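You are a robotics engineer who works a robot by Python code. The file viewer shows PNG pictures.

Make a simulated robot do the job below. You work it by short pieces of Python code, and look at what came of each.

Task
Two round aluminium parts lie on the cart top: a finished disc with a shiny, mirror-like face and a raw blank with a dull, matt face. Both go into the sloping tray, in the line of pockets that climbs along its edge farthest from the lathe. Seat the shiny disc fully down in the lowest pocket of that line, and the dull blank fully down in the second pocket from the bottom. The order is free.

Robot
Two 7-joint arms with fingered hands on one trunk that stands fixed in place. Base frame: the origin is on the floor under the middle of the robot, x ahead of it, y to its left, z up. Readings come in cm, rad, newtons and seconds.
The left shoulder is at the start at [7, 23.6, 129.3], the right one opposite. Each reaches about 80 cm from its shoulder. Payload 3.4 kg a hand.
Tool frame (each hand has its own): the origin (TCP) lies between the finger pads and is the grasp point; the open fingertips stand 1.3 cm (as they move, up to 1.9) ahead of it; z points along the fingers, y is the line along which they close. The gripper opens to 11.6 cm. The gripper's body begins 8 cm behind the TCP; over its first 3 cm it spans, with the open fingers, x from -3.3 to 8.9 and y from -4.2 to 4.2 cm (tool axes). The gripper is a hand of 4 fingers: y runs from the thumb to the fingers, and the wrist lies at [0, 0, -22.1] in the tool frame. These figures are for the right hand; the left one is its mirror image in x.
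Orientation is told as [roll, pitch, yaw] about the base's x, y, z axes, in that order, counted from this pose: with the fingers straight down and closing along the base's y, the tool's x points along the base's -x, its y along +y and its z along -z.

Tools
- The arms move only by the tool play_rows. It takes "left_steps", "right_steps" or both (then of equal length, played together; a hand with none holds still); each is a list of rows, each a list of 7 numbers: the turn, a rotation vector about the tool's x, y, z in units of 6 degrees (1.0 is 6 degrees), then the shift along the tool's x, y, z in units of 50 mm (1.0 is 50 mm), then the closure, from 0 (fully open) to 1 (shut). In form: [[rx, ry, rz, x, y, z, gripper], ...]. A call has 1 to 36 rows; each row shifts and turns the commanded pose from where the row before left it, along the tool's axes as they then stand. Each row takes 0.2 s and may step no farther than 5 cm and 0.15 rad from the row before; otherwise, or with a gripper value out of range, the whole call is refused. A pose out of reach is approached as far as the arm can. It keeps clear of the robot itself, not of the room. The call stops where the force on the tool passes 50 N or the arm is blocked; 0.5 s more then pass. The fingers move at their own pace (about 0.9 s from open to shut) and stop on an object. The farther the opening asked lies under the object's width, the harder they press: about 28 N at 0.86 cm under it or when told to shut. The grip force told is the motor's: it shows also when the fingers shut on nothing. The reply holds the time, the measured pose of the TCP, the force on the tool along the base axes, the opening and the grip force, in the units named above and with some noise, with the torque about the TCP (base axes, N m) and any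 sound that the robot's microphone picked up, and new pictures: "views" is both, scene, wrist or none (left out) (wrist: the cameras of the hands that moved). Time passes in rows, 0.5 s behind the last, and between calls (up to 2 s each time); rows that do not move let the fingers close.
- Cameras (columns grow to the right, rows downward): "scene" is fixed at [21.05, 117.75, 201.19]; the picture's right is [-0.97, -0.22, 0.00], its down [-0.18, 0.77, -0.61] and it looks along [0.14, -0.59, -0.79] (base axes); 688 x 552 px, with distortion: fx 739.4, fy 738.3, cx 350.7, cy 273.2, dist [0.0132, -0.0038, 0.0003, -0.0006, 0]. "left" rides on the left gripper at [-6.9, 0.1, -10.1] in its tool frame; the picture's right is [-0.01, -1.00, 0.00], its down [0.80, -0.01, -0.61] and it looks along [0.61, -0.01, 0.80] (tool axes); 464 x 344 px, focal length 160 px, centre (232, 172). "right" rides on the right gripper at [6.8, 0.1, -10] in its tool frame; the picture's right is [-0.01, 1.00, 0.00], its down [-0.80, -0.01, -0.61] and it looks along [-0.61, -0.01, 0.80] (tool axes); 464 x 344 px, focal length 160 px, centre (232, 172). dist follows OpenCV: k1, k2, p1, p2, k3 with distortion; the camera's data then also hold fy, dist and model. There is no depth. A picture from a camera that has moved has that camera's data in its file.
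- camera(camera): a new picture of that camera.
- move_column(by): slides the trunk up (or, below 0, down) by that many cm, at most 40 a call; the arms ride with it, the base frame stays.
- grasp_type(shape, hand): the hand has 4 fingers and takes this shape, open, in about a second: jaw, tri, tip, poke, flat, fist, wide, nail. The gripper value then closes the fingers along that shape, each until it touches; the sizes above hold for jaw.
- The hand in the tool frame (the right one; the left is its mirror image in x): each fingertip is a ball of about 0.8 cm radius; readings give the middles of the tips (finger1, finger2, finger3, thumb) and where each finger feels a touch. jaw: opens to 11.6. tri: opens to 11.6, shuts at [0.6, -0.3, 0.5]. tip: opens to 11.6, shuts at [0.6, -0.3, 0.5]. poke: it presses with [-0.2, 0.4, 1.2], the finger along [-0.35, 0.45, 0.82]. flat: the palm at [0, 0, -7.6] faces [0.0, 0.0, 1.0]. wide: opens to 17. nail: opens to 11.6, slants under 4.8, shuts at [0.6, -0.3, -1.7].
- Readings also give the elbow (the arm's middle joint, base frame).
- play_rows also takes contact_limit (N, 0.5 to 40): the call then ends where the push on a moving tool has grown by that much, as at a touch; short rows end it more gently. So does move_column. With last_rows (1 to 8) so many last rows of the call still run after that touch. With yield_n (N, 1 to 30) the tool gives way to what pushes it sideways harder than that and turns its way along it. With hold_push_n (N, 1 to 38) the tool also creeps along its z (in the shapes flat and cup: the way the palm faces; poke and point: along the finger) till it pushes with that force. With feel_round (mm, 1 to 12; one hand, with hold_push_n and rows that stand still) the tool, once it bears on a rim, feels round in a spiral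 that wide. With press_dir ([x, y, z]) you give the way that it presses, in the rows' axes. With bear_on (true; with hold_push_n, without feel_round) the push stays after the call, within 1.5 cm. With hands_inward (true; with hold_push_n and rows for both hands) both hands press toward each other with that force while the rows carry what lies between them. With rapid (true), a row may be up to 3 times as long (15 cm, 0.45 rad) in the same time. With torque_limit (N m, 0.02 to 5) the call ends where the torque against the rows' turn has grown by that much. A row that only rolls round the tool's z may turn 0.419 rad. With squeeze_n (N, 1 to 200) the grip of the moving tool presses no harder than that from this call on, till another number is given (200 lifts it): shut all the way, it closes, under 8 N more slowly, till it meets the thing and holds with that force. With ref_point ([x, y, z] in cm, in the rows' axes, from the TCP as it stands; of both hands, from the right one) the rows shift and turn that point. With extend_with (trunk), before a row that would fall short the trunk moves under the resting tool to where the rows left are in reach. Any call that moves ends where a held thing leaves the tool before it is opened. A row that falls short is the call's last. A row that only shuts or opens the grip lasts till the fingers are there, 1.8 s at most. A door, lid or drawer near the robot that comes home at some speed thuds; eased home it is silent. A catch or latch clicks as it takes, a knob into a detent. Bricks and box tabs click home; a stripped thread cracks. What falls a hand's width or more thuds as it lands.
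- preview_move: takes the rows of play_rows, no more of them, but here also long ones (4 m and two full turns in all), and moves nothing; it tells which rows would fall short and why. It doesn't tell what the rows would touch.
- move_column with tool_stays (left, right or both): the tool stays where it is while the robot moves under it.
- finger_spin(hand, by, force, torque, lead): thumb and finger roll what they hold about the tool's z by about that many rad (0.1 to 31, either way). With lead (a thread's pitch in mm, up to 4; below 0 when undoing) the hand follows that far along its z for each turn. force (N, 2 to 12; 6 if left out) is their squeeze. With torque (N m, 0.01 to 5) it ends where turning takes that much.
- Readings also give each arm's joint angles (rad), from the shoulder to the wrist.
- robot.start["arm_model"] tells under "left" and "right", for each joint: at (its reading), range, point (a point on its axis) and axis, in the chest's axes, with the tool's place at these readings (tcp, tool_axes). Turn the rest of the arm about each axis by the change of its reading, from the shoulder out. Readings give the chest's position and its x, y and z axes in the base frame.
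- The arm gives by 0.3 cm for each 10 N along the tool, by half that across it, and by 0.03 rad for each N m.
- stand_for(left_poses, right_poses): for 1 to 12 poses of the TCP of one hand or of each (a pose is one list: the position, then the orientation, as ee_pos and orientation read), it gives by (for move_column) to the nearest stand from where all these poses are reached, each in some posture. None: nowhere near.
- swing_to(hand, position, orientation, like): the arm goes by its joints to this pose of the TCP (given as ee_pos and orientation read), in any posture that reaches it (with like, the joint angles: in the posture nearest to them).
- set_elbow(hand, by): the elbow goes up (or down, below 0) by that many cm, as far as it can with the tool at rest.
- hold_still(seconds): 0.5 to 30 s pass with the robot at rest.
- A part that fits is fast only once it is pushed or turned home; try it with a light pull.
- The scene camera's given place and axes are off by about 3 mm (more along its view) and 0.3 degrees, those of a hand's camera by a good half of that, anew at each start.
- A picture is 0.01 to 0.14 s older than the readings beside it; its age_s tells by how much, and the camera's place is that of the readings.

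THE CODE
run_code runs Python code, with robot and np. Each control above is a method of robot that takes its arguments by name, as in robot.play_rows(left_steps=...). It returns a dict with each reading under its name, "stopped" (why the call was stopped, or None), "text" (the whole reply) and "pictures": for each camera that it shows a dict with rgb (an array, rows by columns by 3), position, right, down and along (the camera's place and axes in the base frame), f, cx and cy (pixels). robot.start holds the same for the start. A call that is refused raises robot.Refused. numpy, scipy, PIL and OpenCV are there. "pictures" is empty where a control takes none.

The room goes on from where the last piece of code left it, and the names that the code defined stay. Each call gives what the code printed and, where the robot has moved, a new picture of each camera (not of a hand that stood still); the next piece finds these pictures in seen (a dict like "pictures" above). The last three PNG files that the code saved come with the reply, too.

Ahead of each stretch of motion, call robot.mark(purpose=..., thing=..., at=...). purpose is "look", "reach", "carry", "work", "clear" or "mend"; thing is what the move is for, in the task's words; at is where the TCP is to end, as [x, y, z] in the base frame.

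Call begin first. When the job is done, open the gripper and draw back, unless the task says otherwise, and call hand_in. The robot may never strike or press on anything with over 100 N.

Request:
begin()

```text
The code runs in /workdir/runs/start0.
time_s: 0.0
left_ee_pos: [25.79, 39.91, 130.39]
left_orientation: [0.0, 0.001, 0.0]
left_ft_force: [-0.2, -0.1, 0.0]
left_moment: [0.01, -0.02, 0.01]
left_gripper_width: 11.58
left_gripper_force: 0.1
left_shape: jaw
left_fingertips: [[-1.89, 6.55, 0.53], [1.9, 6.61, 0.56], [1.89, -6.56, 0.47], [-1.87, -6.58, 0.49]]
left_joint angles: [0.84, 2.138, -0.237, 2.1, -0.873, 1.906, -1.229]
left_elbow: [-1.74, 46.79, 140.86]
right_ee_pos: [47.38, 1.71, 123.24]
right_orientation: [-0.002, 0.0, 0.001]
right_ft_force: [1.1, -0.2, 0.6]
right_moment: [0.03, -0.02, 0.0]
right_gripper_width: 11.59
right_gripper_force: 0.1
right_shape: jaw
right_fingertips: [[1.91, 6.67, 0.44], [-1.89, 6.56, 0.57], [-1.9, -6.59, 0.5], [1.85, -6.61, 0.56]]
right_joint angles: [1.834, 0.131, -1.401, 1.258, -1.379, 1.84, 2.747]
right_elbow: [33.12, -24.21, 137.02]
trunk travel left (down, up): [-80.0, 14.0]
chest position: [0.22, 0.15, 129.39]
chest axes: [[1.0, 0.0004, -0.0019], [-0.0004, 1.0, -0.0015], [0.0019, 0.0015, 1.0]]
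at 0 s; pictures: scene, right, left
```

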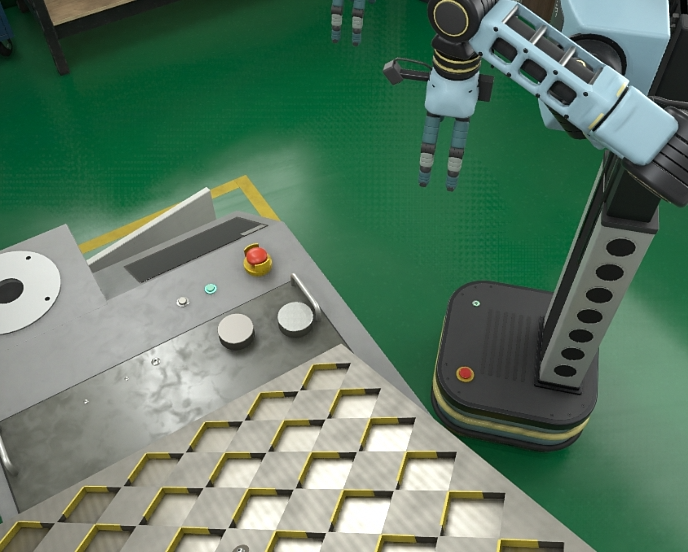

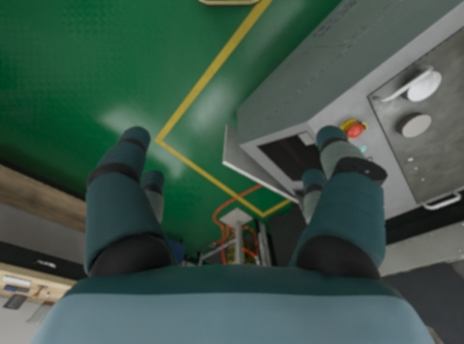

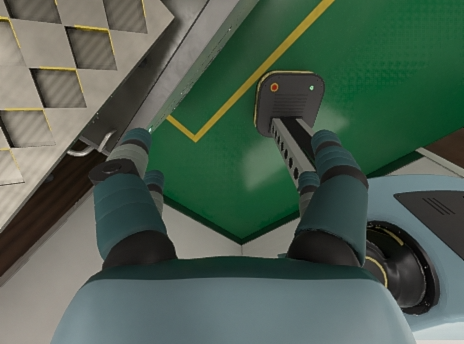

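```python
import cv2, json
from PIL import Image
s=robot.start
print(s.keys())
for k,p in s['pictures'].items():
    print(k,{a:b for a,b in p.items() if a!='rgb'}, p['rgb'].shape)
print(s['arm_model'])
def save(name,img,sc=1,crop=None):
    if crop: img=img[crop[1]:crop[3],crop[0]:crop[2]]
    img=cv2.resize(np.ascontiguousarray(img),None,fx=sc,fy=sc,interpolation=cv2.INTER_CUBIC)
    Image.fromarray(img).save(name)
P0=s['pictures']
save('a.png',P0['scene']['rgb'],2)
save('b.png',P0['scene']['rgb'],5,(190,230,430,440))
save('c.png',P0['left']['rgb'],3)
```

```text
dict_keys(['stopped', 'text', 'time_s', 'left_ee_pos', 'left_orientation', 'left_ft_force', 'left_moment', 'left_gripper_width', 'left_gripper_force', 'left_shape', 'left_fingertips', 'left_joint angles', 'left_elbow', 'right_ee_pos', 'right_orientation', 'right_ft_force', 'right_moment', 'right_gripper_width', 'right_gripper_force', 'right_shape', 'right_fingertips', 'right_joint angles', 'right_elbow', 'trunk travel left (down, up)', 'chest position', 'chest axes', 'pictures', 'arm_model'])
scene {'position': array([ 21.05, 117.75, 201.19]), 'right': array([-0.9747, -0.2235,  0.    ]), 'down': array([-0.1772,  0.7728, -0.6094]), 'along': array([ 0.1362, -0.5939, -0.7929]), 'f': 739.4, 'cx': 350.7, 'cy': 273.2, 'fy': 738.3, 'dist': array([ 0.0132, -0.0038,  0.0003, -0.0006,  0.    ]), 'model': 'radial', 'age_s': 0.105} (552, 688, 3)
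right {'position': array([ 40.58,   1.73, 133.4 ]), 'right': array([ 0.0089,  1.    , -0.001 ]), 'down': array([ 0.7953, -0.0065,  0.6061]), 'along': array([ 0.606 , -0.0062, -0.7954]), 'f': 160.0, 'cx': 232.0, 'cy': 172.0, 'age_s': 0.079} (344, 464, 3)
left {'position': array([ 32.69,  40.  , 140.2 ]), 'right': array([ 0.0092, -1.    , -0.0012]), 'down': array([-0.7955, -0.0081,  0.6059]), 'along': array([-0.6058, -0.0046, -0.7956]), 'f': 160.0, 'cx': 232.0, 'cy': 172.0, 'age_s': 0.105} (344, 464, 3)
{'left': {'at': [0.83968, 2.13768, -0.23824, 2.10033, -0.87336, 1.9052, -1.22924], 'range': [[-1.15192, 2.96706], [-0.40143, 2.56563], [-2.56563, 2.56563], [0.03491, 2.51327], [-2.86234, 2.86234], [-2.00713, 2.00713], [-3.00197, 3.00197]], 'point': [[6.75, 16.73, 0.05], [6.75, 23.42, 0.06], [3.47, 30.33, 3.0], [-1.92, 46.83, 11.58], [6.88, 46.02, 16.52], [25.23, 39.47, 23.33], [25.24, 39.49, 17.83]], 'axis': [[0.0, -1.0, -0.0015], [0.6662, -0.0011, 0.7457], [0.4005, -0.843, -0.3591], [0.4541, 0.523, -0.7213], [-0.8892, 0.3172, -0.3298], [0.3348, 0.9423, 0.0037], [-0.0028, -0.0029, 1.0]], 'slides': [False, False, False, False, False, False, False], 'tcp': [25.29, 39.54, 1.19], 'tool_axes': [[-1.0, -0.0002, -0.0028], [-0.0002, 1.0, 0.0029], [0.0028, 0.0029, -1.0]]}, 'right': {'at': [1.83417, 0.13038, -1.40167, 1.25803, -1.37846, 1.83905, 2.74697], 'range': [[-1.15192, 2.96706], [-0.40143, 2.56563], [-2.56563, 2.56563], [0.03491, 2.51327], [-2.86234, 2.86234], [-2.00713, 2.00713], [-3.00197, 3.00197]], 'point': [[6.75, -17.11, 0.0], [6.75, -23.8, -0.01], [14.6, -24.87, 2.12], [33.15, -24.57, 7.65], [39.29, -17.14, 10.79], [46.92, 1.22, 16.31], [46.94, 1.22, 10.81]], 'axis': [[0.0, -1.0, -0.0015], [0.2621, 0.0014, -0.965], [0.9569, -0.1304, 0.2597], [-0.2795, -0.1682, 0.9453],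 [0.3701, 0.8896, 0.2677], [-0.9231, 0.3847, -0.0023], [0.0032, 0.0016, -1.0]], 'slides': [False, False, False, False, False, False, False], 'tcp': [46.99, 1.25, -5.83], 'tool_axes': [[-1.0, 0.0003, -0.0032], [0.0003, 1.0, 0.0016], [0.0032, 0.0016, -1.0]]}}
at 0 s; pictures: a.png, b.png, c.png
```

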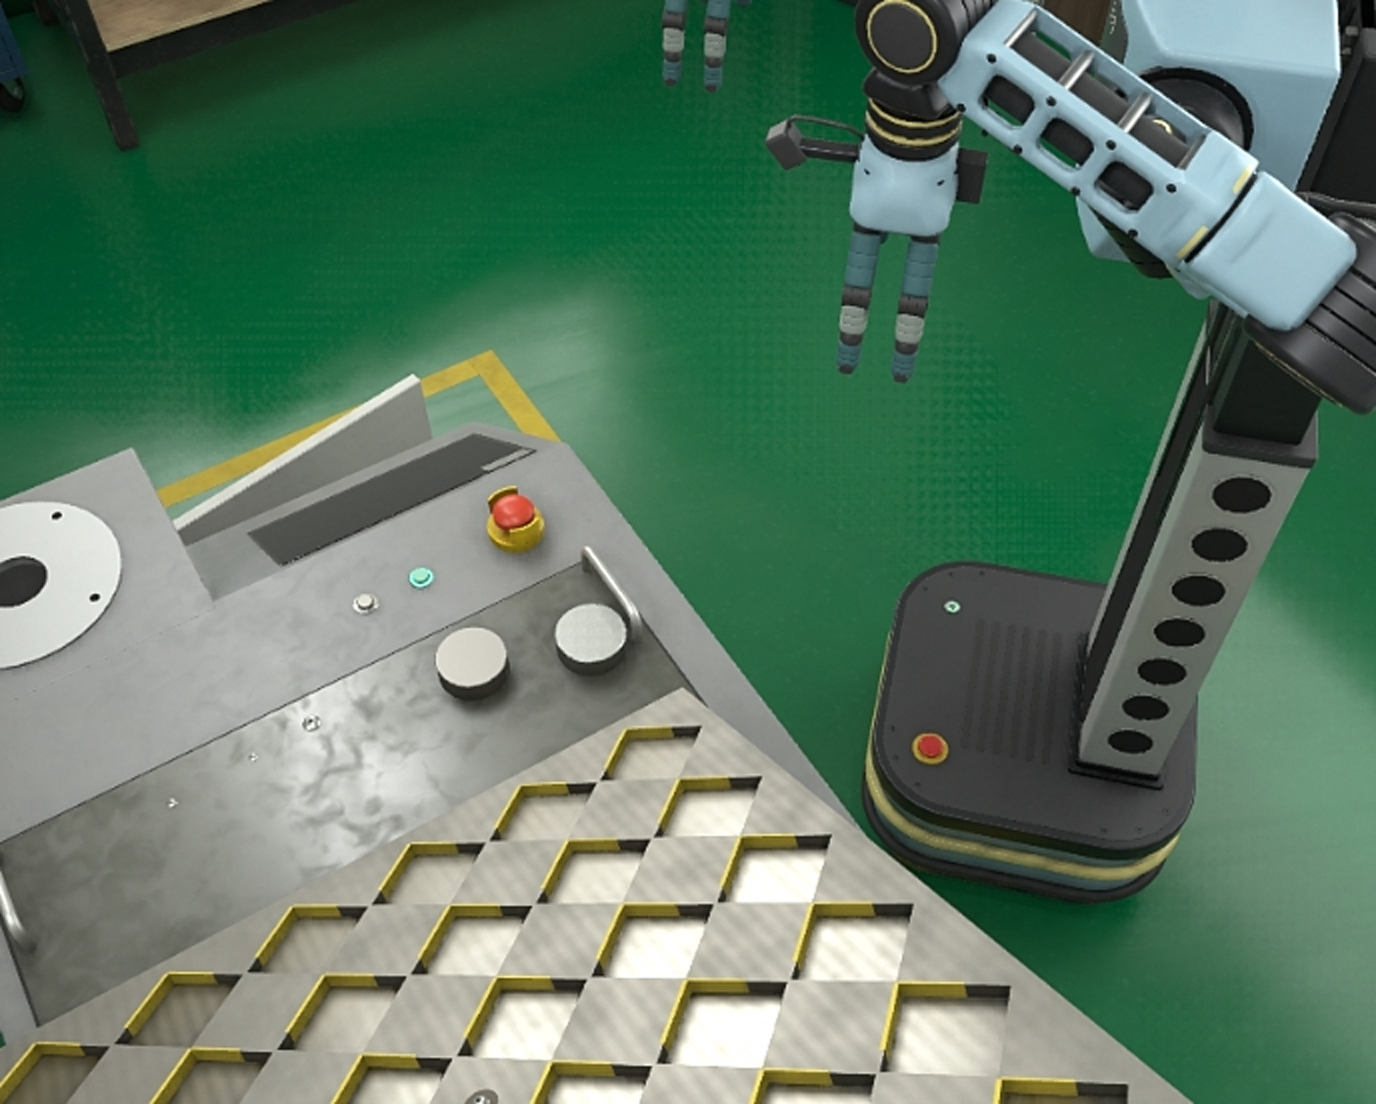

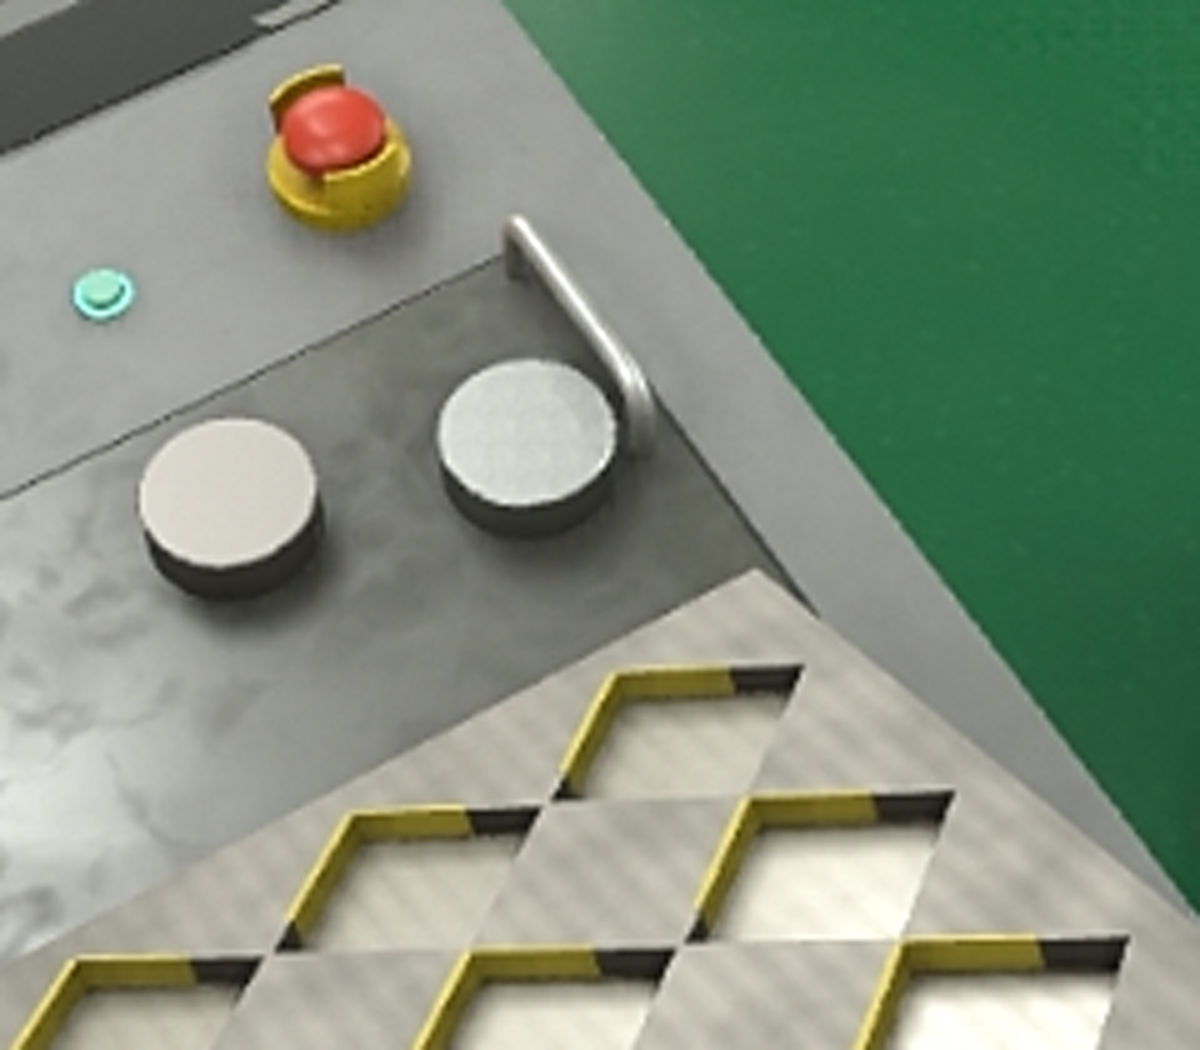

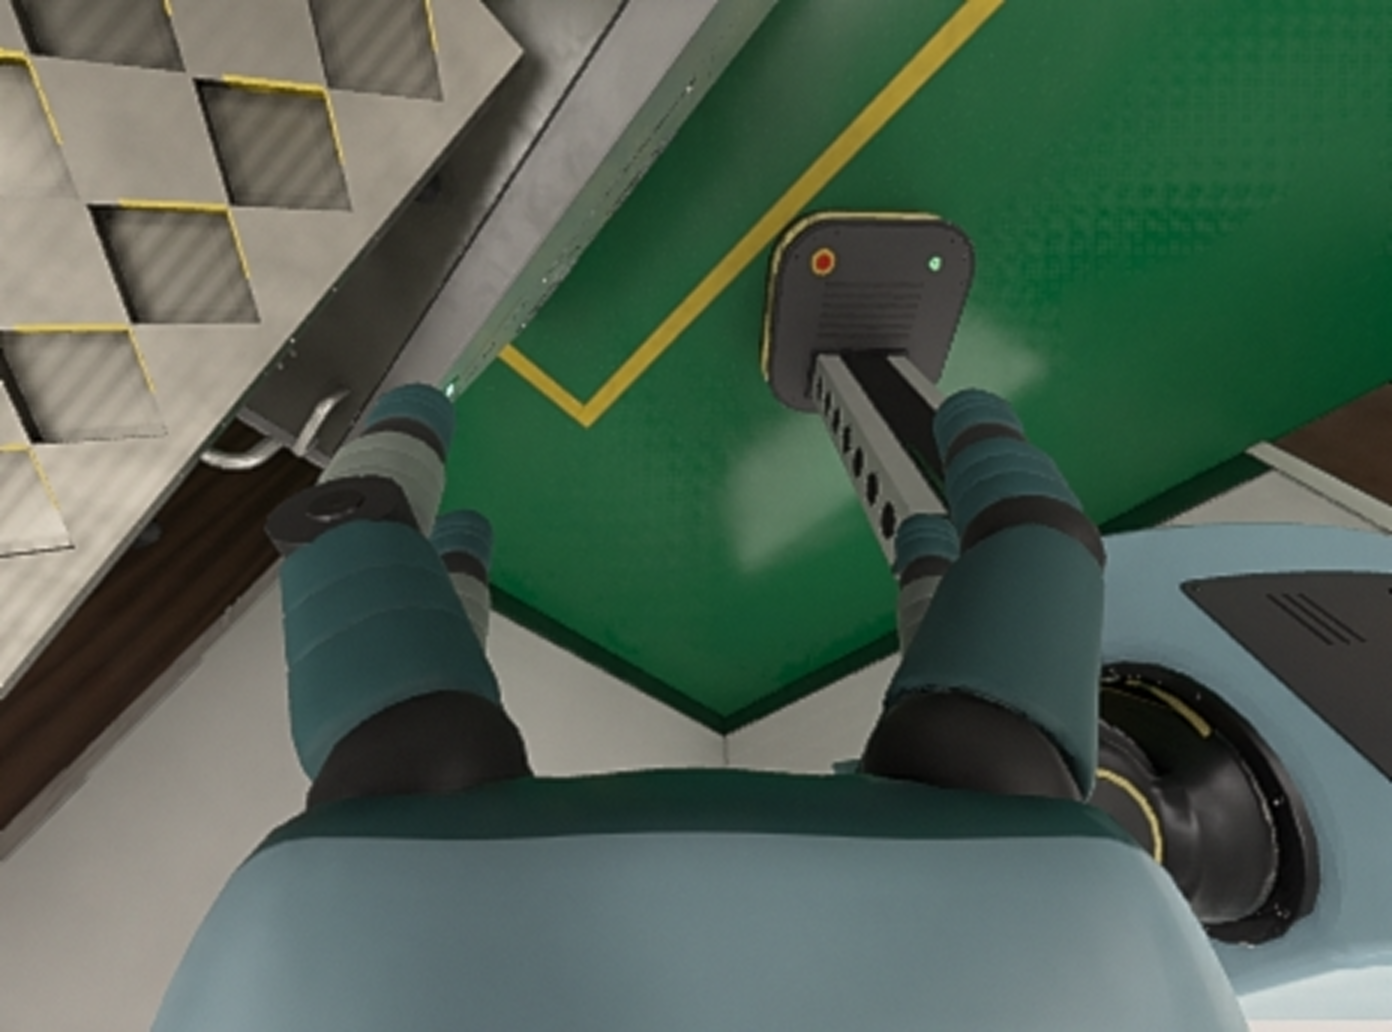

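```python
save('a.png',P0['right']['rgb'],3)
save('b.png',P0['right']['rgb'],9,(330,30,464,180))
save('c.png',P0['left']['rgb'],6,(0,0,200,230))
```

```text
at 0 s; pictures: a.png, b.png, c.png
```

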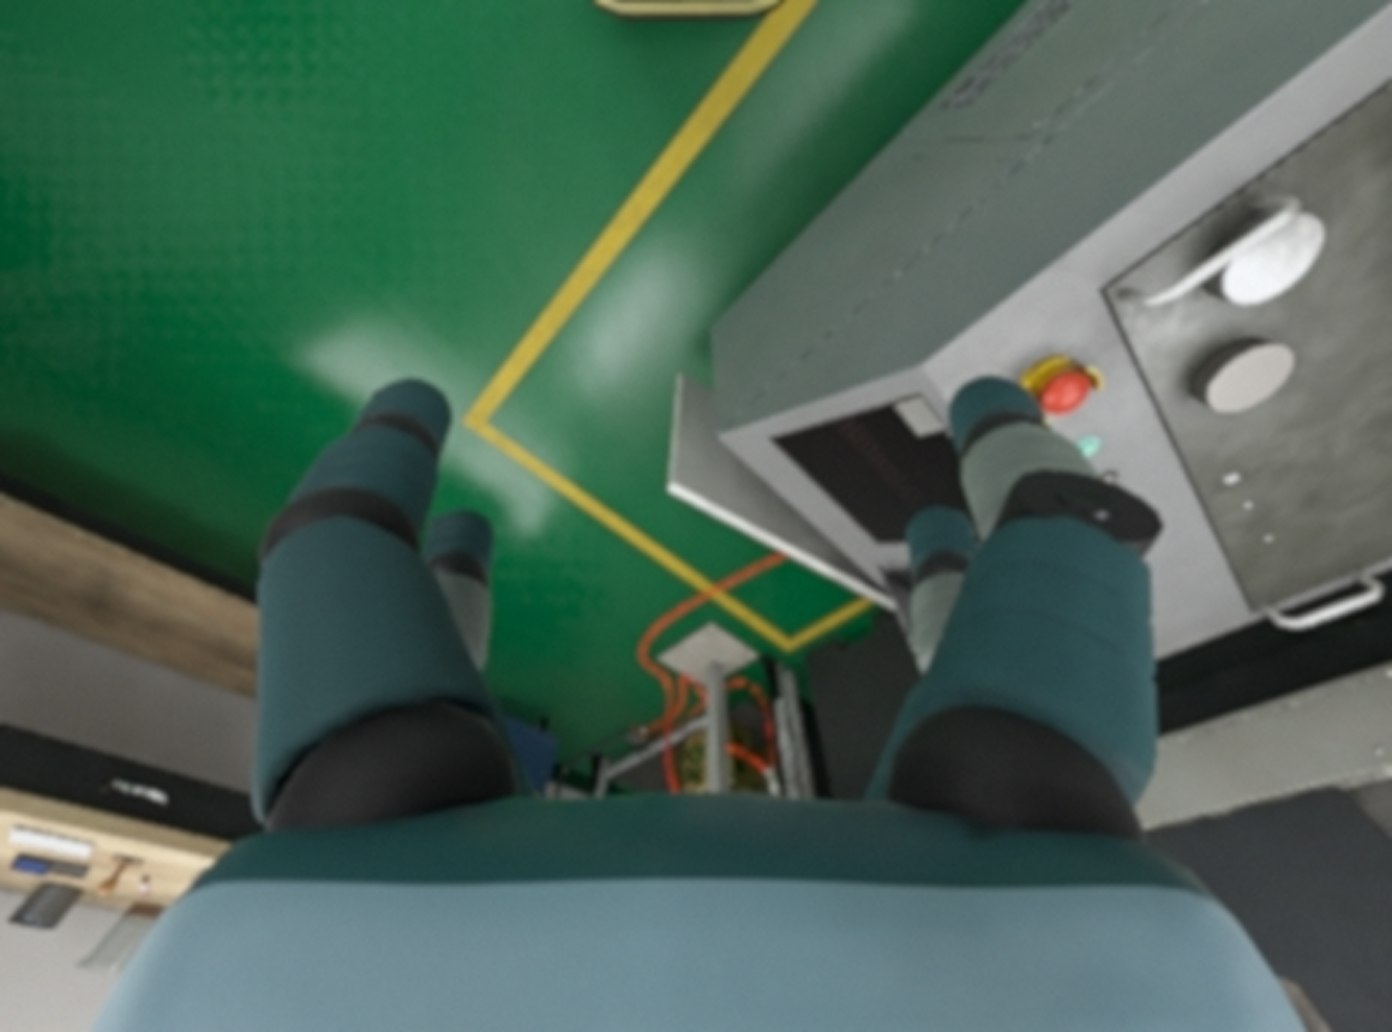

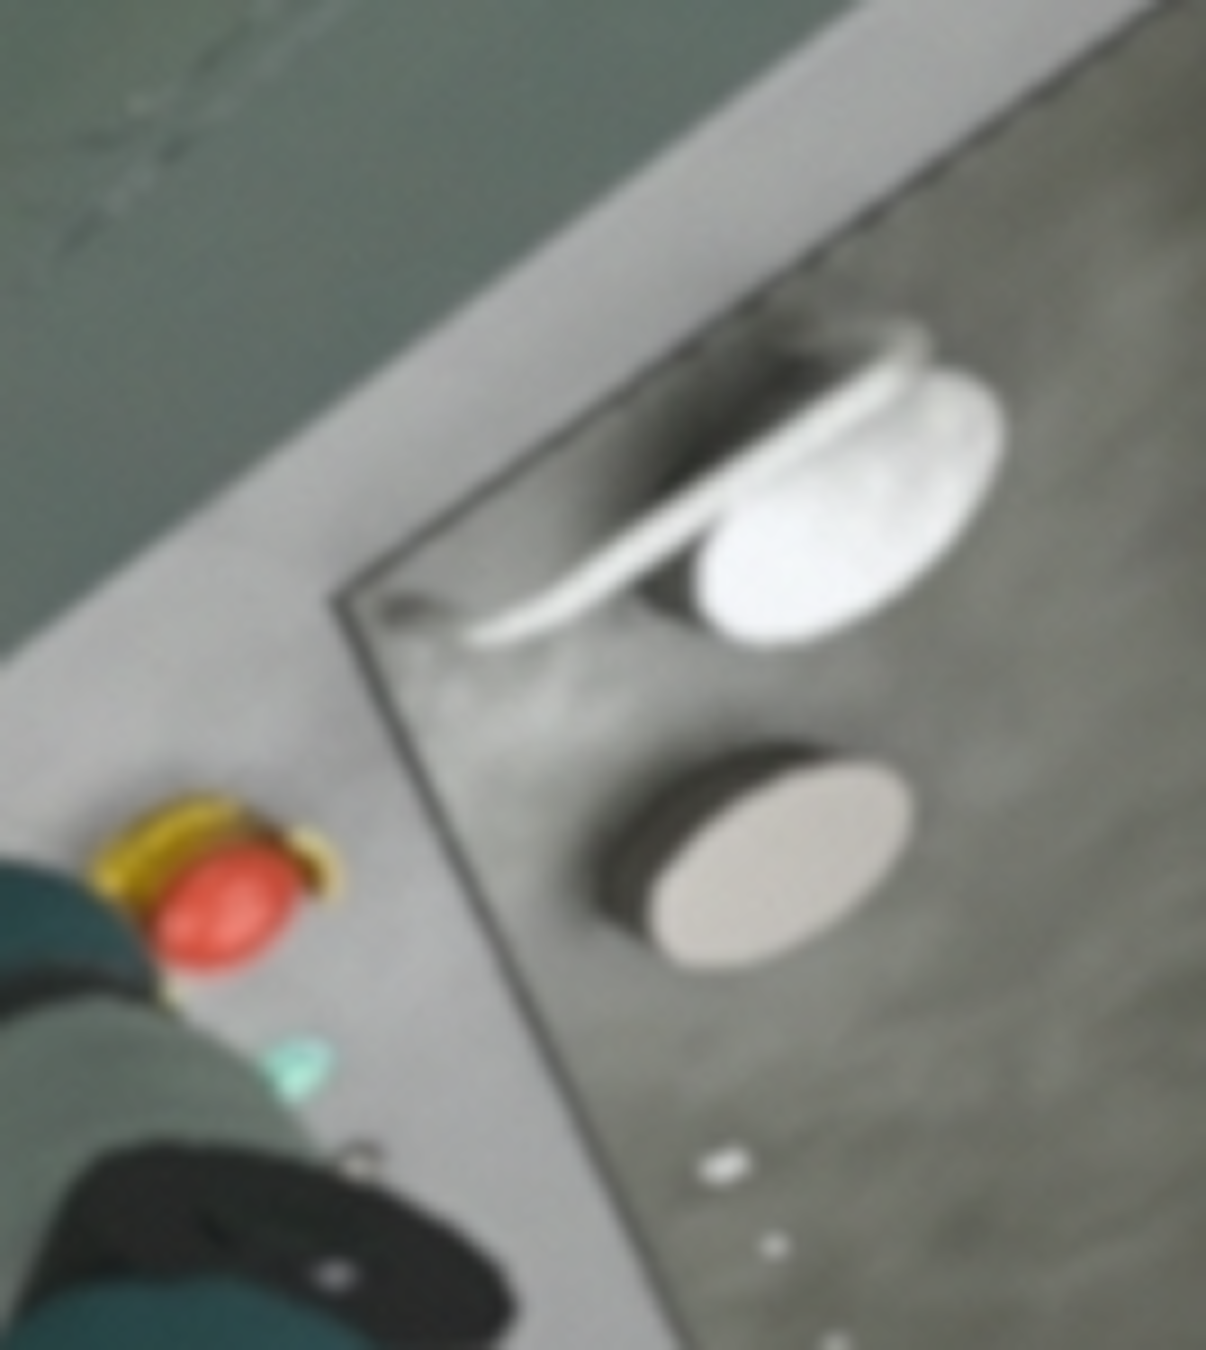

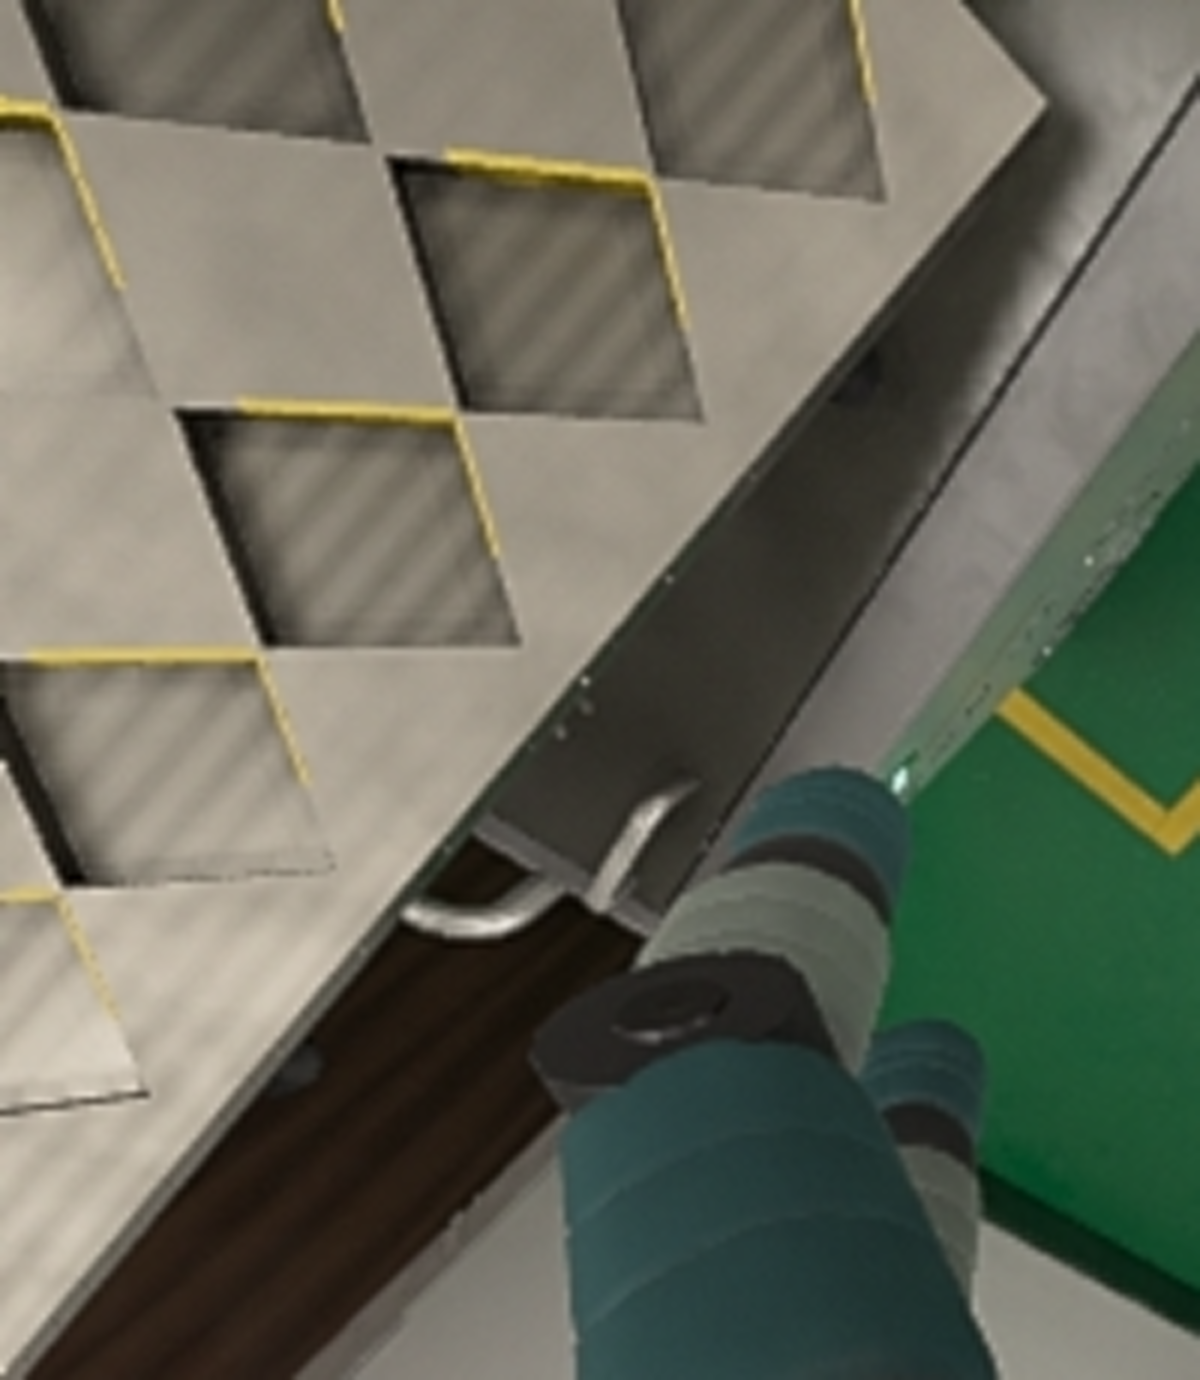

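```python
from scipy.spatial.transform import Rotation as Rot
from scipy.optimize import least_squares
def camR(p):
    M=np.array([p['right'],p['down'],p['along']],float)
    U,_,Vt=np.linalg.svd(M); return U@Vt
def Kd(p):
    return np.array([[p['f'],0,p['cx']],[0,p.get('fy',p['f']),p['cy']],[0,0,1.]]), np.array(p.get('dist',np.zeros(5)),float)
def ray(p,uv):
    K,d=Kd(p)
    n=cv2.undistortPoints(np.array([[uv]],float),K,d)[0,0]
    v=camR(p).T@np.array([n[0],n[1],1]); return np.array(p['position'],float), v/np.linalg.norm(v)
def proj(p,X):
    K,d=Kd(p); X=np.atleast_2d(np.array(X,float))
    Xc=(X-p['position'])@camR(p).T
    return cv2.projectPoints(Xc,np.zeros(3),np.zeros(3),K,d)[0][:,0]
def tri(obs):
    A=np.zeros((3,3));b=np.zeros(3)
    for p,uv in obs:
        o,v=ray(p,uv);M=np.eye(3)-np.outer(v,v);A+=M;b+=M@o
    X=np.linalg.solve(A,b)
    return X.round(2),[ (proj(p,X)[0]-uv).round(1) for p,uv in obs]
def onz(p,uv,z):
    o,v=ray(p,uv); return o+v*(z-o[2])/v[2]
def cp(x,y,sc,ox=0,oy=0): return ((x+.5)/sc-.5+ox,(y+.5)/sc-.5+oy)
S,Rr,L=P0['scene'],P0['right'],P0['left']
sb=lambda x,y:cp(x,y,5,190,230); rb=lambda x,y:cp(x,y,9,330,30); lb=lambda x,y:cp(x,y,6); sa=lambda x,y:cp(x,y,2)
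print('shiny',tri([(S,sb(528,433)),(Rr,rb(850,507))]))
print('dull',tri([(S,sb(229,493)),(Rr,rb(782,864))]))
print('estop',tri([(S,sb(333,125)),(Rr,rb(228,905))]))
print('green',tri([(S,sb(103,288)),(Rr,rb(300,1068))]))
print('chip',tri([(S,sa(311,722)),(Rr,rb(725,1166))]))
print('chip2',tri([(S,sa(253,757)),(Rr,rb(773,1246))]))
print('tray corner',tri([(S,sb(755,568)),(L,lb(1047,101))]))
for n,a,b in [('p1 out',sb(803,664),lb(886,202)),('p2 low',sb(749,797),lb(652,175)),('p2 out',sb(953,790),lb(704,422)),('p3 low',sb(903,940),lb(459,415)),('p3 out',sb(1130,936),lb(520,646)),('p4 out',sa(912,904),lb(336,868)),('p5 out',sa(1010,985),lb(148,1095))]:
    print(n,tri([(S,a),(L,b)]))
```

```text
shiny (array([47.62, 46.94, 90.98]), [array([-0.5, -0.1]), array([ 0.2, -0.4])])
dull (array([57.29, 51.78, 90.99]), [array([-0.5, -0.2]), array([ 0.1, -0.4])])
estop (array([58.4 , 35.25, 91.49]), [array([0.3, 0.1]), array([-0.1,  0.2])])
green (array([65.51, 42.69, 88.73]), [array([-0.1, -0. ]), array([ 0. , -0.1])])
chip (array([69.56, 60.1 , 88.81]), [array([-0.6, -0.3]), array([ 0.1, -0.3])])
chip2 (array([73.2 , 64.42, 88.72]), [array([-0.9, -0.5]), array([ 0.2, -0.5])])
tray corner (array([38.03, 52.28, 93.61]), [array([-1.1, -0.3]), array([0.3, 1.3])])
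p1 out (array([35.12, 57.47, 96.81]), [array([-1. , -0.2]), array([0.3, 1.1])])
p2 low (array([35.48, 63.82, 99.11]), [array([-1.6, -0.3]), array([0.8, 1.8])])
p2 out (array([ 29.08,  63.52, 101.56]), [array([-1.2, -0.1]), array([0.5, 1. ])])
p3 low (array([ 29.36,  69.87, 103.85]), [array([-1.5, -0.1]), array([0.8, 1.3])])
p3 out (array([ 22.95,  69.59, 106.35]), [array([-1.6,  0. ]), array([0.7, 1.1])])
p4 out (array([ 16.94,  75.7 , 110.98]), [array([-1.7,  0.2]), array([0.8, 1. ])])
p5 out (array([ 10.84,  81.76, 115.81]), [array([-2.1,  0.4]), array([1. , 1.1])])
at 0 s; pictures: none, as the robot has not moved
```

```python
ims=[robot.camera(camera='scene')['pictures']['scene']['rgb'].astype(float) for i in range(6)]
Savg=dict(S); Savg['rgb']=np.mean(ims+[S['rgb']],0).round().astype(np.uint8)
save('a.png',Savg['rgb'],10,(290,335,430,460))
save('b.png',Savg['rgb'],10,(205,280,335,360))
save('c.png',Savg['rgb'],4,(220,400,600,552))
```

```text
at 0 s; pictures: a.png, b.png, c.png
```

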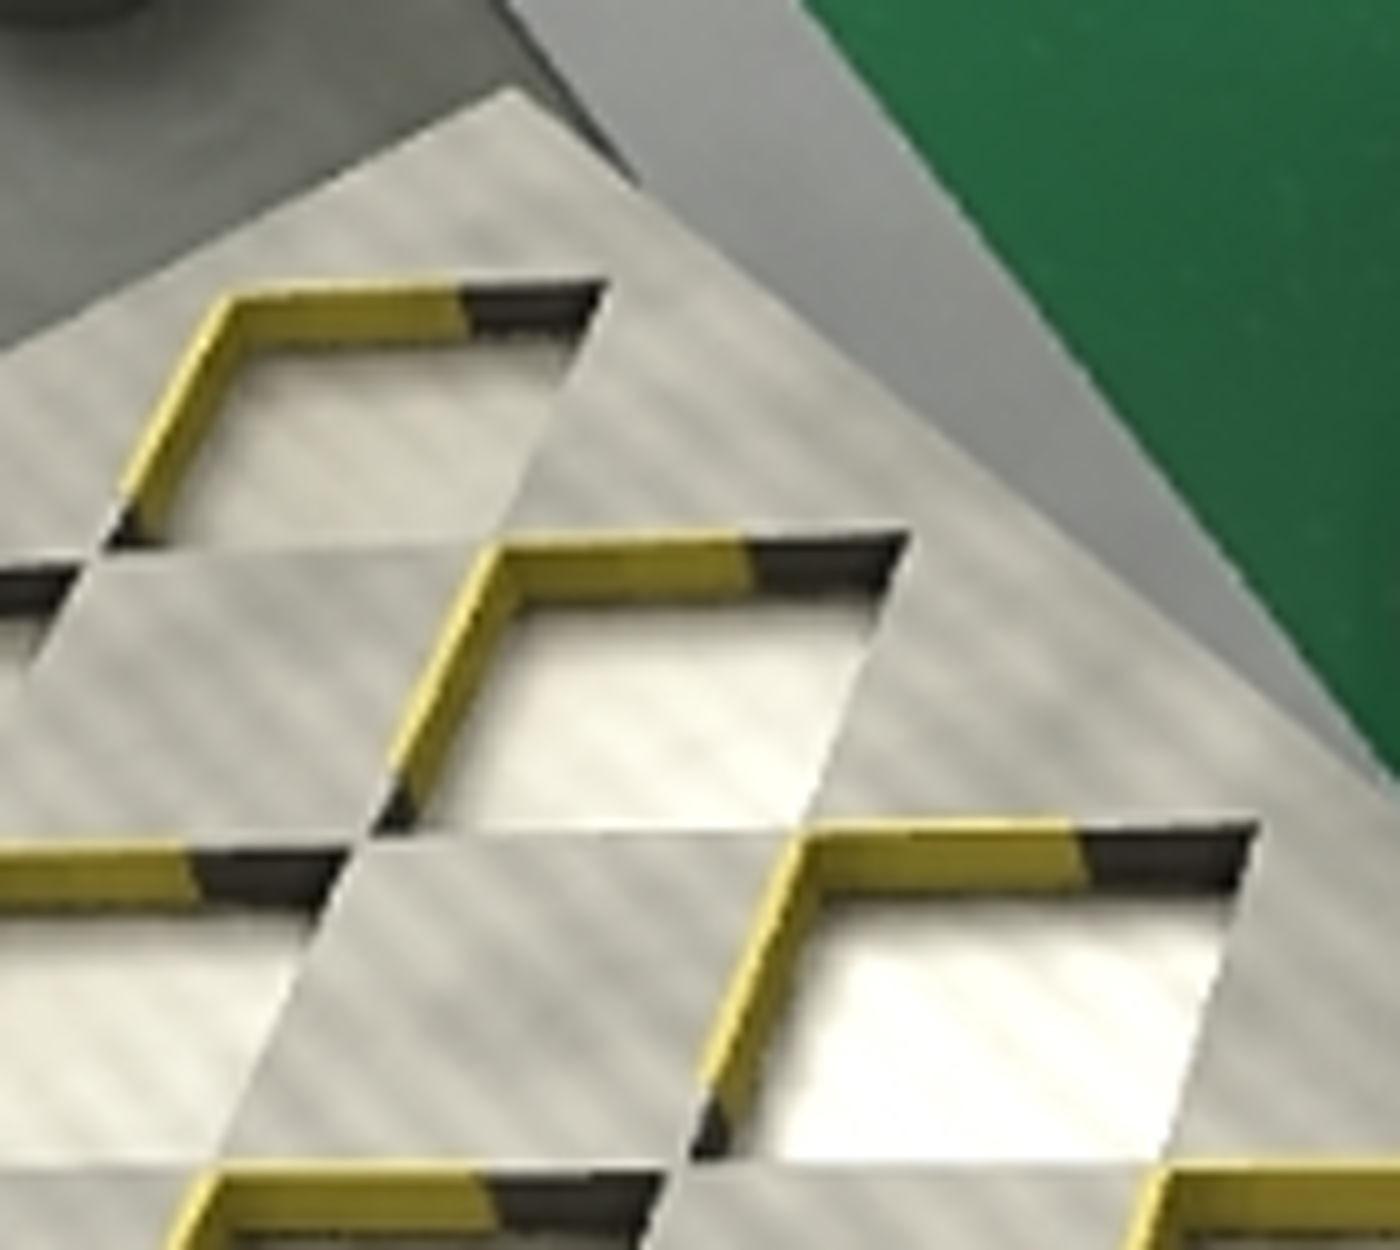

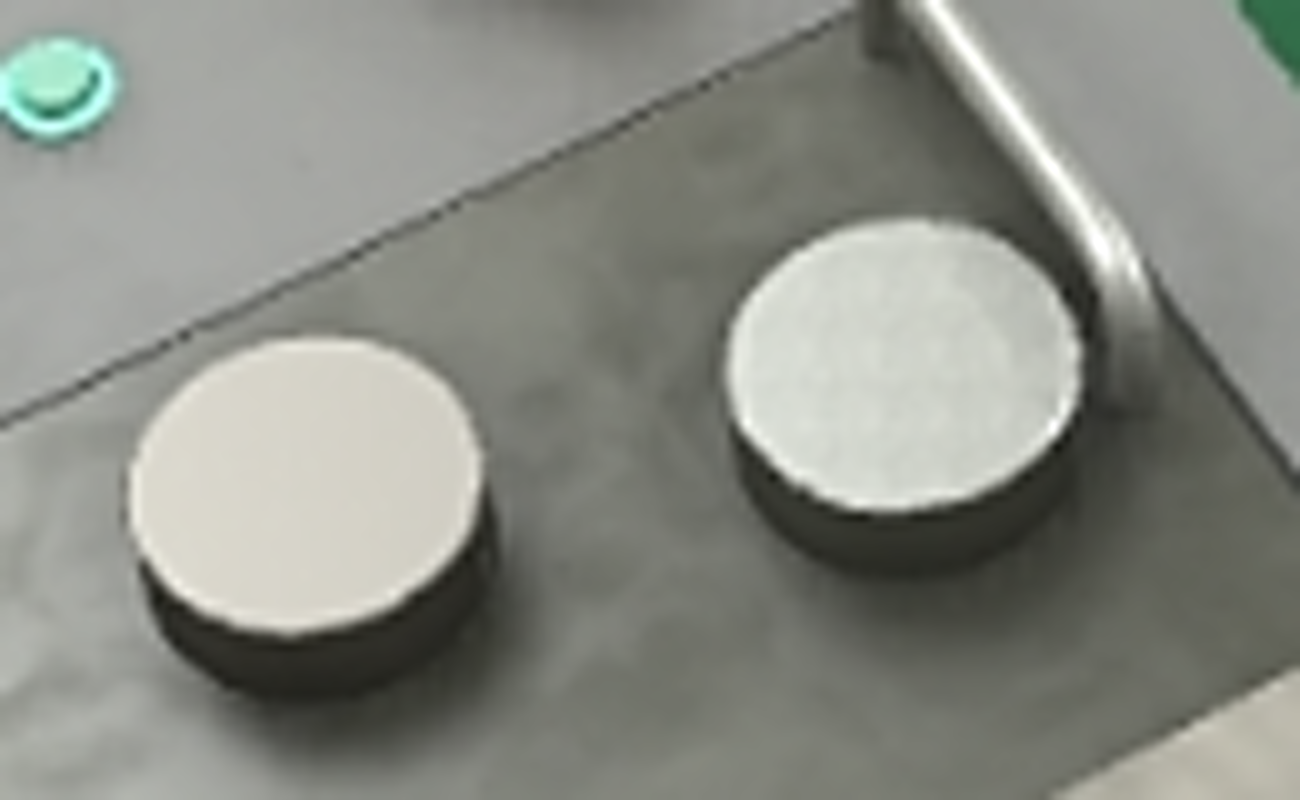

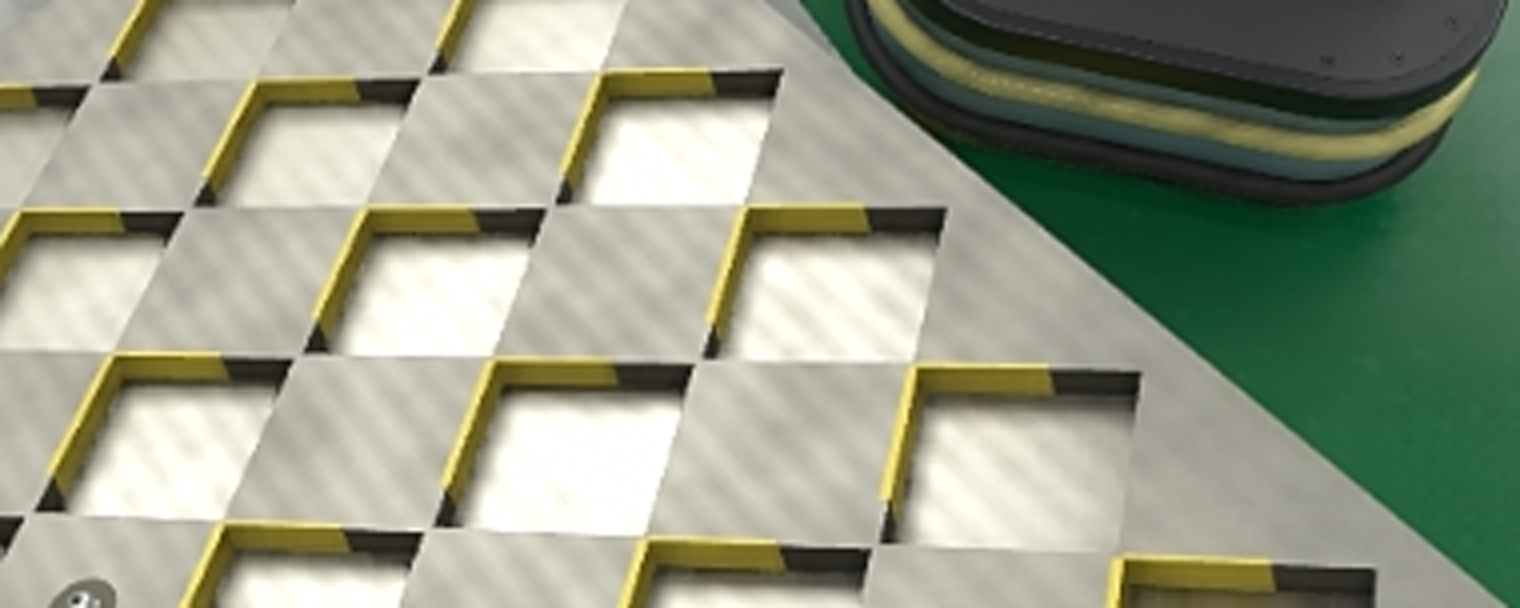

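```python
a10=lambda x,y:cp(x,y,10,290,335); c4=lambda x,y:cp(x,y,4,220,400); b10=lambda x,y:cp(x,y,10,205,280)
# (i,j,corner,uv)
obsS=[(0,0,'o',a10(608,279)),(0,1,'o',a10(912,532)),(0,2,'o',a10(1262,820)),(0,0,'i',a10(100,552)),(0,1,'i',a10(368,837)),(0,2,'i',a10(686,1163)),
(1,0,'o',a10(82,566)),(1,1,'o',a10(352,848)),(1,2,'o',a10(668,1170)),(0,3,'o',c4(947,208)),(0,4,'o',c4(1141,373)),(0,5,'o',c4(1377,570)),(0,3,'i',c4(704,359)),(0,4,'i',c4(882,543)),
(1,3,'o',c4(546,209)),(1,4,'o',c4(693,365)),(1,5,'o',c4(869,548)),(1,3,'i',c4(304,352)),(1,4,'i',c4(435,527)),(2,3,'o',c4(183,212)),(2,4,'o',c4(292,360)),(2,5,'o',c4(423,533)),(2,4,'i',c4(34,511)),(1,2,'i',c4(193,205))]
obsL=[(0,0,'o',lb(886,202)),(0,1,'o',lb(704,422)),(0,2,'o',lb(520,646)),(0,3,'o',lb(336,868)),(0,4,'o',lb(148,1095)),(0,1,'i',lb(384,156)),(0,2,'i',lb(173,408)),(0,1,'h',lb(464,410)),(0,2,'h',lb(266,646)),(0,3,'h',lb(66,886)),(1,1,'o',lb(371,143)),(1,1,'h',lb(64,107))]
CO={'o':(-1,0),'i':(1,0),'l':(0,-1),'h':(0,1)}
def trayR(yaw,sl,ro=0):
    return (Rot.from_euler('z',yaw)*Rot.from_euler('x',sl)*Rot.from_euler('y',ro)).as_matrix()
def tp(q,i,j,du=0,dv=0,w=0):
    return q[:3]+trayR(q[3],q[4])@np.array([i*q[5]+du,j*q[6]+dv,w])
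def adj(p,d):
    r=dict(p); r['position']=np.array(p['position'])+d[:3]; M=camR(p)@Rot.from_rotvec(d[3:6]).as_matrix().T
    r['right'],r['down'],r['along']=M; return r
def res(x):
    q=x[:8]; Sa=adj(S,x[8:14]); La=adj(L,x[14:20]); r=[]
    for cam,ob in((Sa,obsS),(La,obsL)):
        for i,j,c,uv in ob:
            r+=list((proj(cam,tp(q,i,j,CO[c][0]*q[7],CO[c][1]*q[7]))[0]-uv)/0.3)
    r+=list(x[8:11]/0.3)+list(x[11:14]/0.004)+list(x[14:17]/0.15)+list(x[17:20]/0.003)
    return np.array(r)
x0=np.r_[38.6,60.8,96.8,np.pi/4,0.5,9.8,9.8,4.8,np.zeros(12)]
o=least_squares(res,x0); q=o.x[:8]
np.set_printoptions(precision=3,suppress=True,linewidth=150)
print(q,np.degrees(q[3:5]),o.x[8:],np.sqrt(np.mean(o.fun**2)), 'side',q[7]*2**.5)
print(o.fun.round(1))
Sa=adj(S,o.x[8:14]); La=adj(L,o.x[14:20])
img=cv2.resize(Savg['rgb'][335:460,290:430],None,fx=10,fy=10,interpolation=cv2.INTER_CUBIC)
def draw(img,cam,pts,sc,ox,oy,col,closed=True):
    u=(proj(cam,pts)-[ox,oy]+.5)*sc-.5
    cv2.polylines(img,[(u*16).round().astype(np.int32)],closed,col,1,cv2.LINE_AA,4)
def sq(q,i,j,w=0): return [tp(q,i,j,a*q[7],b*q[7],w) for a,b in[(-1,0),(0,-1),(1,0),(0,1)]]
for j in range(3):
    draw(img,Sa,sq(q,0,j),10,290,335,(255,0,0)); draw(img,Sa,sq(q,0,j,-1.2),10,290,335,(0,0,255))
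Image.fromarray(img).save('a.png')
```

```text
[33.163 60.44  99.543  0.689  0.732 10.316  9.376  4.018] [39.489 41.926] [  5.658   6.925 -12.688  -0.169   0.222   0.234  -1.414  -1.731   3.172   0.028   0.108  -0.08 ] 38.08172480769995 side 5.682860704294463
[  41.2   85.9   22.2   64.1    3.4   42.3   38.2    5.6   18.3  -24.2   -4.8  -55.    -6.4    4.1  -30.9  -23.9  -57.9  -52.3  -13.6   15.2  -29.4
  -11.4  -41.5  -35.3  -28.9  -88.7  -52.  -124.4   38.3   42.8   34.5   32.5   39.6   33.3    1.8  -52.3  -14.1  -70.5   31.9   71.5   26.4   78.2
   27.6  102.7  -51.8  -11.7   19.9  -31.5   -6.1   12.7    0.4    0.3    1.1   -6.4   -5.7   -3.2  -18.6    7.    24.    22.5   19.2   11.7   15.
   -0.2   10.5   -4.    -2.2    0.3  -20.4  -12.4  -11.8  -17.1   18.9   23.1  -42.3  -42.2   55.5   58.5   -9.4  -11.5   21.1    9.2   36.   -26.5]
at 0 s; pictures: a.png
```

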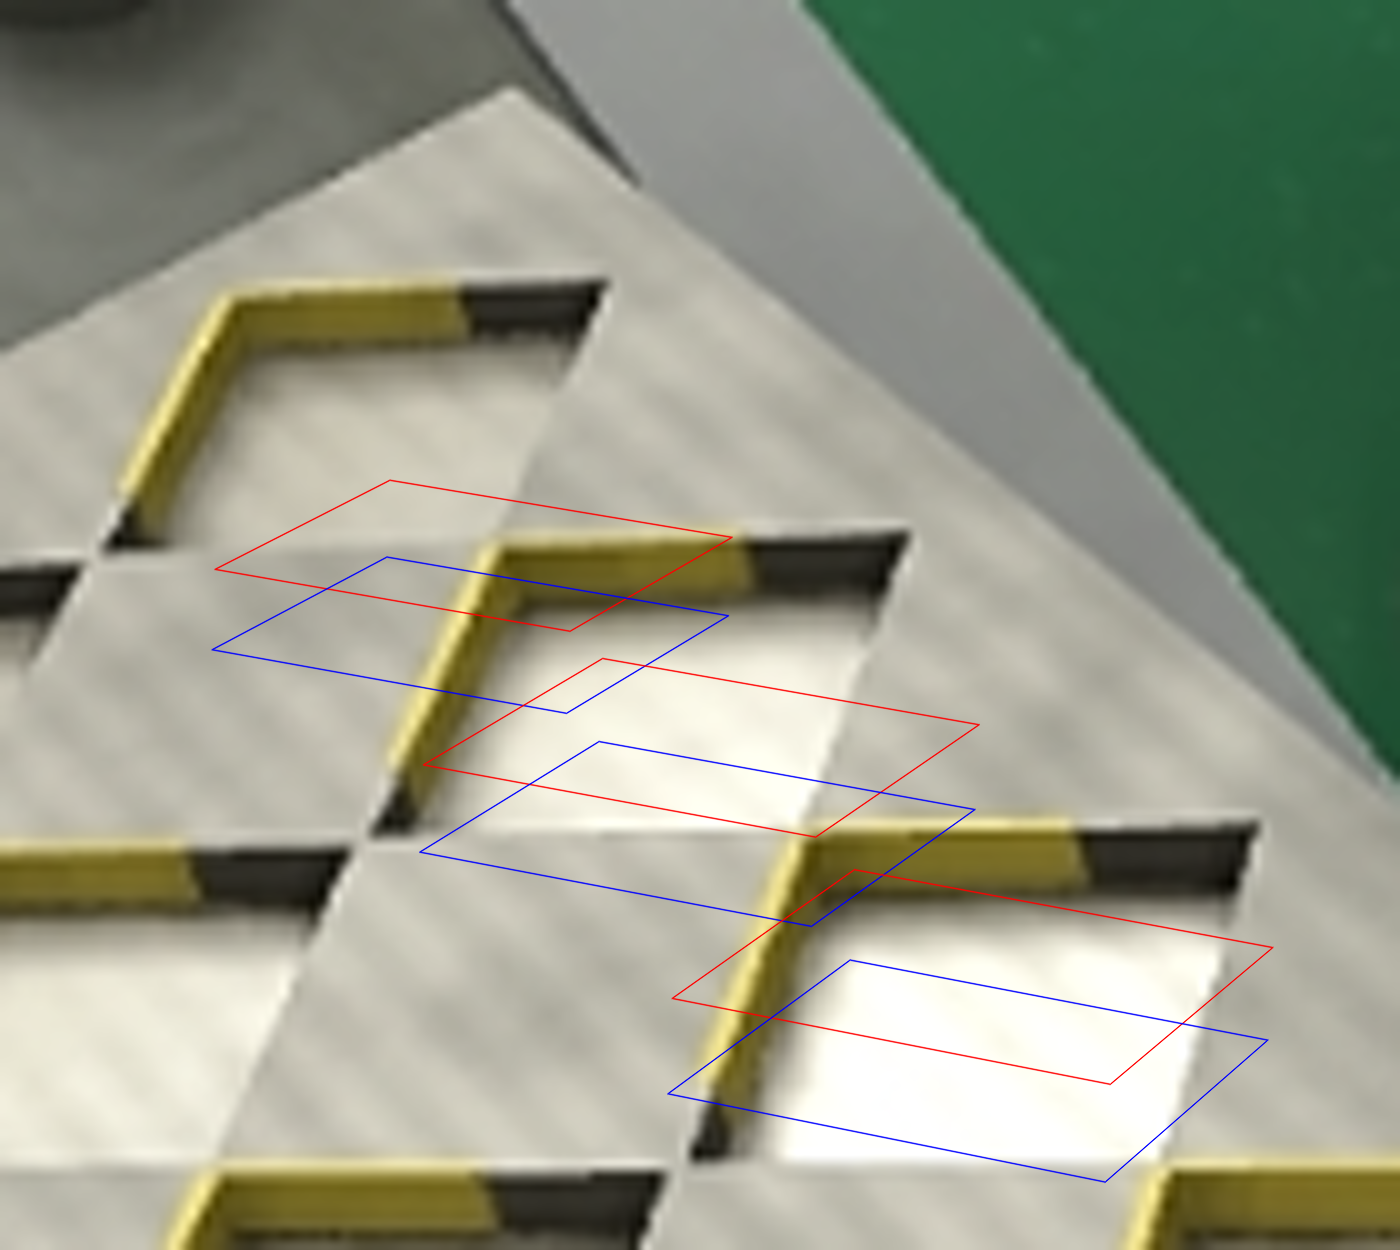

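```python
obsS=obsS[:14]+[(1,2,'o',c4(546,209)),(1,3,'o',c4(693,365)),(1,4,'o',c4(869,548)),(1,2,'i',c4(304,352)),(1,3,'i',c4(435,527)),(2,1,'o',c4(183,212)),(2,2,'o',c4(292,360)),(2,3,'o',c4(423,533)),(2,2,'i',c4(34,511)),(1,1,'i',c4(193,205))]
o=least_squares(res,x0); q=o.x[:8]
print(q,np.degrees(q[3:5]),o.x[8:],np.sqrt(np.mean(o.fun**2)), 'side',q[7]*2**.5)
print(o.fun.round(1))
Sa=adj(S,o.x[8:14]); La=adj(L,o.x[14:20])
img=cv2.resize(Savg['rgb'][335:460,290:430],None,fx=10,fy=10,interpolation=cv2.INTER_CUBIC)
for j in range(3):
    draw(img,Sa,sq(q,0,j),10,290,335,(255,0,0)); draw(img,Sa,sq(q,0,j,-1.2),10,290,335,(0,0,255))
Image.fromarray(img).save('a.png')
img=cv2.resize(L['rgb'][0:200,0:200],None,fx=6,fy=6,interpolation=cv2.INTER_CUBIC)
for j in range(5):
    draw(img,La,sq(q,0,j),6,0,0,(255,0,0)); draw(img,La,sq(q,0,j,-1.2),6,0,0,(0,0,255))
Image.fromarray(img).save('b.png')
```

```text
[38.499 60.95  96.497  0.785  0.51   9.853  9.858  4.737] [44.993 29.233] [ 0.221  0.244 -0.273 -0.001  0.     0.001 -0.055 -0.061  0.068  0.001  0.002  0.002] 0.7520997990072117 side 6.698700697193724
[ 0.2 -0.1 -0.9 -0.1 -1.5  1.7  0.9  0.2  1.9 -1.2  0.9 -0.8 -0.  -0.7 -0.2 -0.7 -0.9  1.5 -0.6 -0.5 -0.1 -1.3 -0.4  0.2 -0.2 -0.7 -0.3  0.  -0.2
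  0.4  0.6 -0.4  1.6  1.8 -0.7  0.6 -1.  -0.5  0.4 -0.3  0.9 -1.1 -0.   0.1 -0.3  0.8 -0.1  1.1  0.  -0.3  0.2 -0.3  0.5 -1.4 -0.1 -0.1  0.4 -0.4
  1.2 -0.4  1.  -0.2 -1.3  0.2 -1.   1.  -0.7  1.   0.3  0.1 -0.5  0.6  0.7  0.8 -0.9 -0.2  0.1  0.2 -0.4 -0.4  0.5  0.2  0.7  0.5]
at 0 s; pictures: a.png, b.png
```

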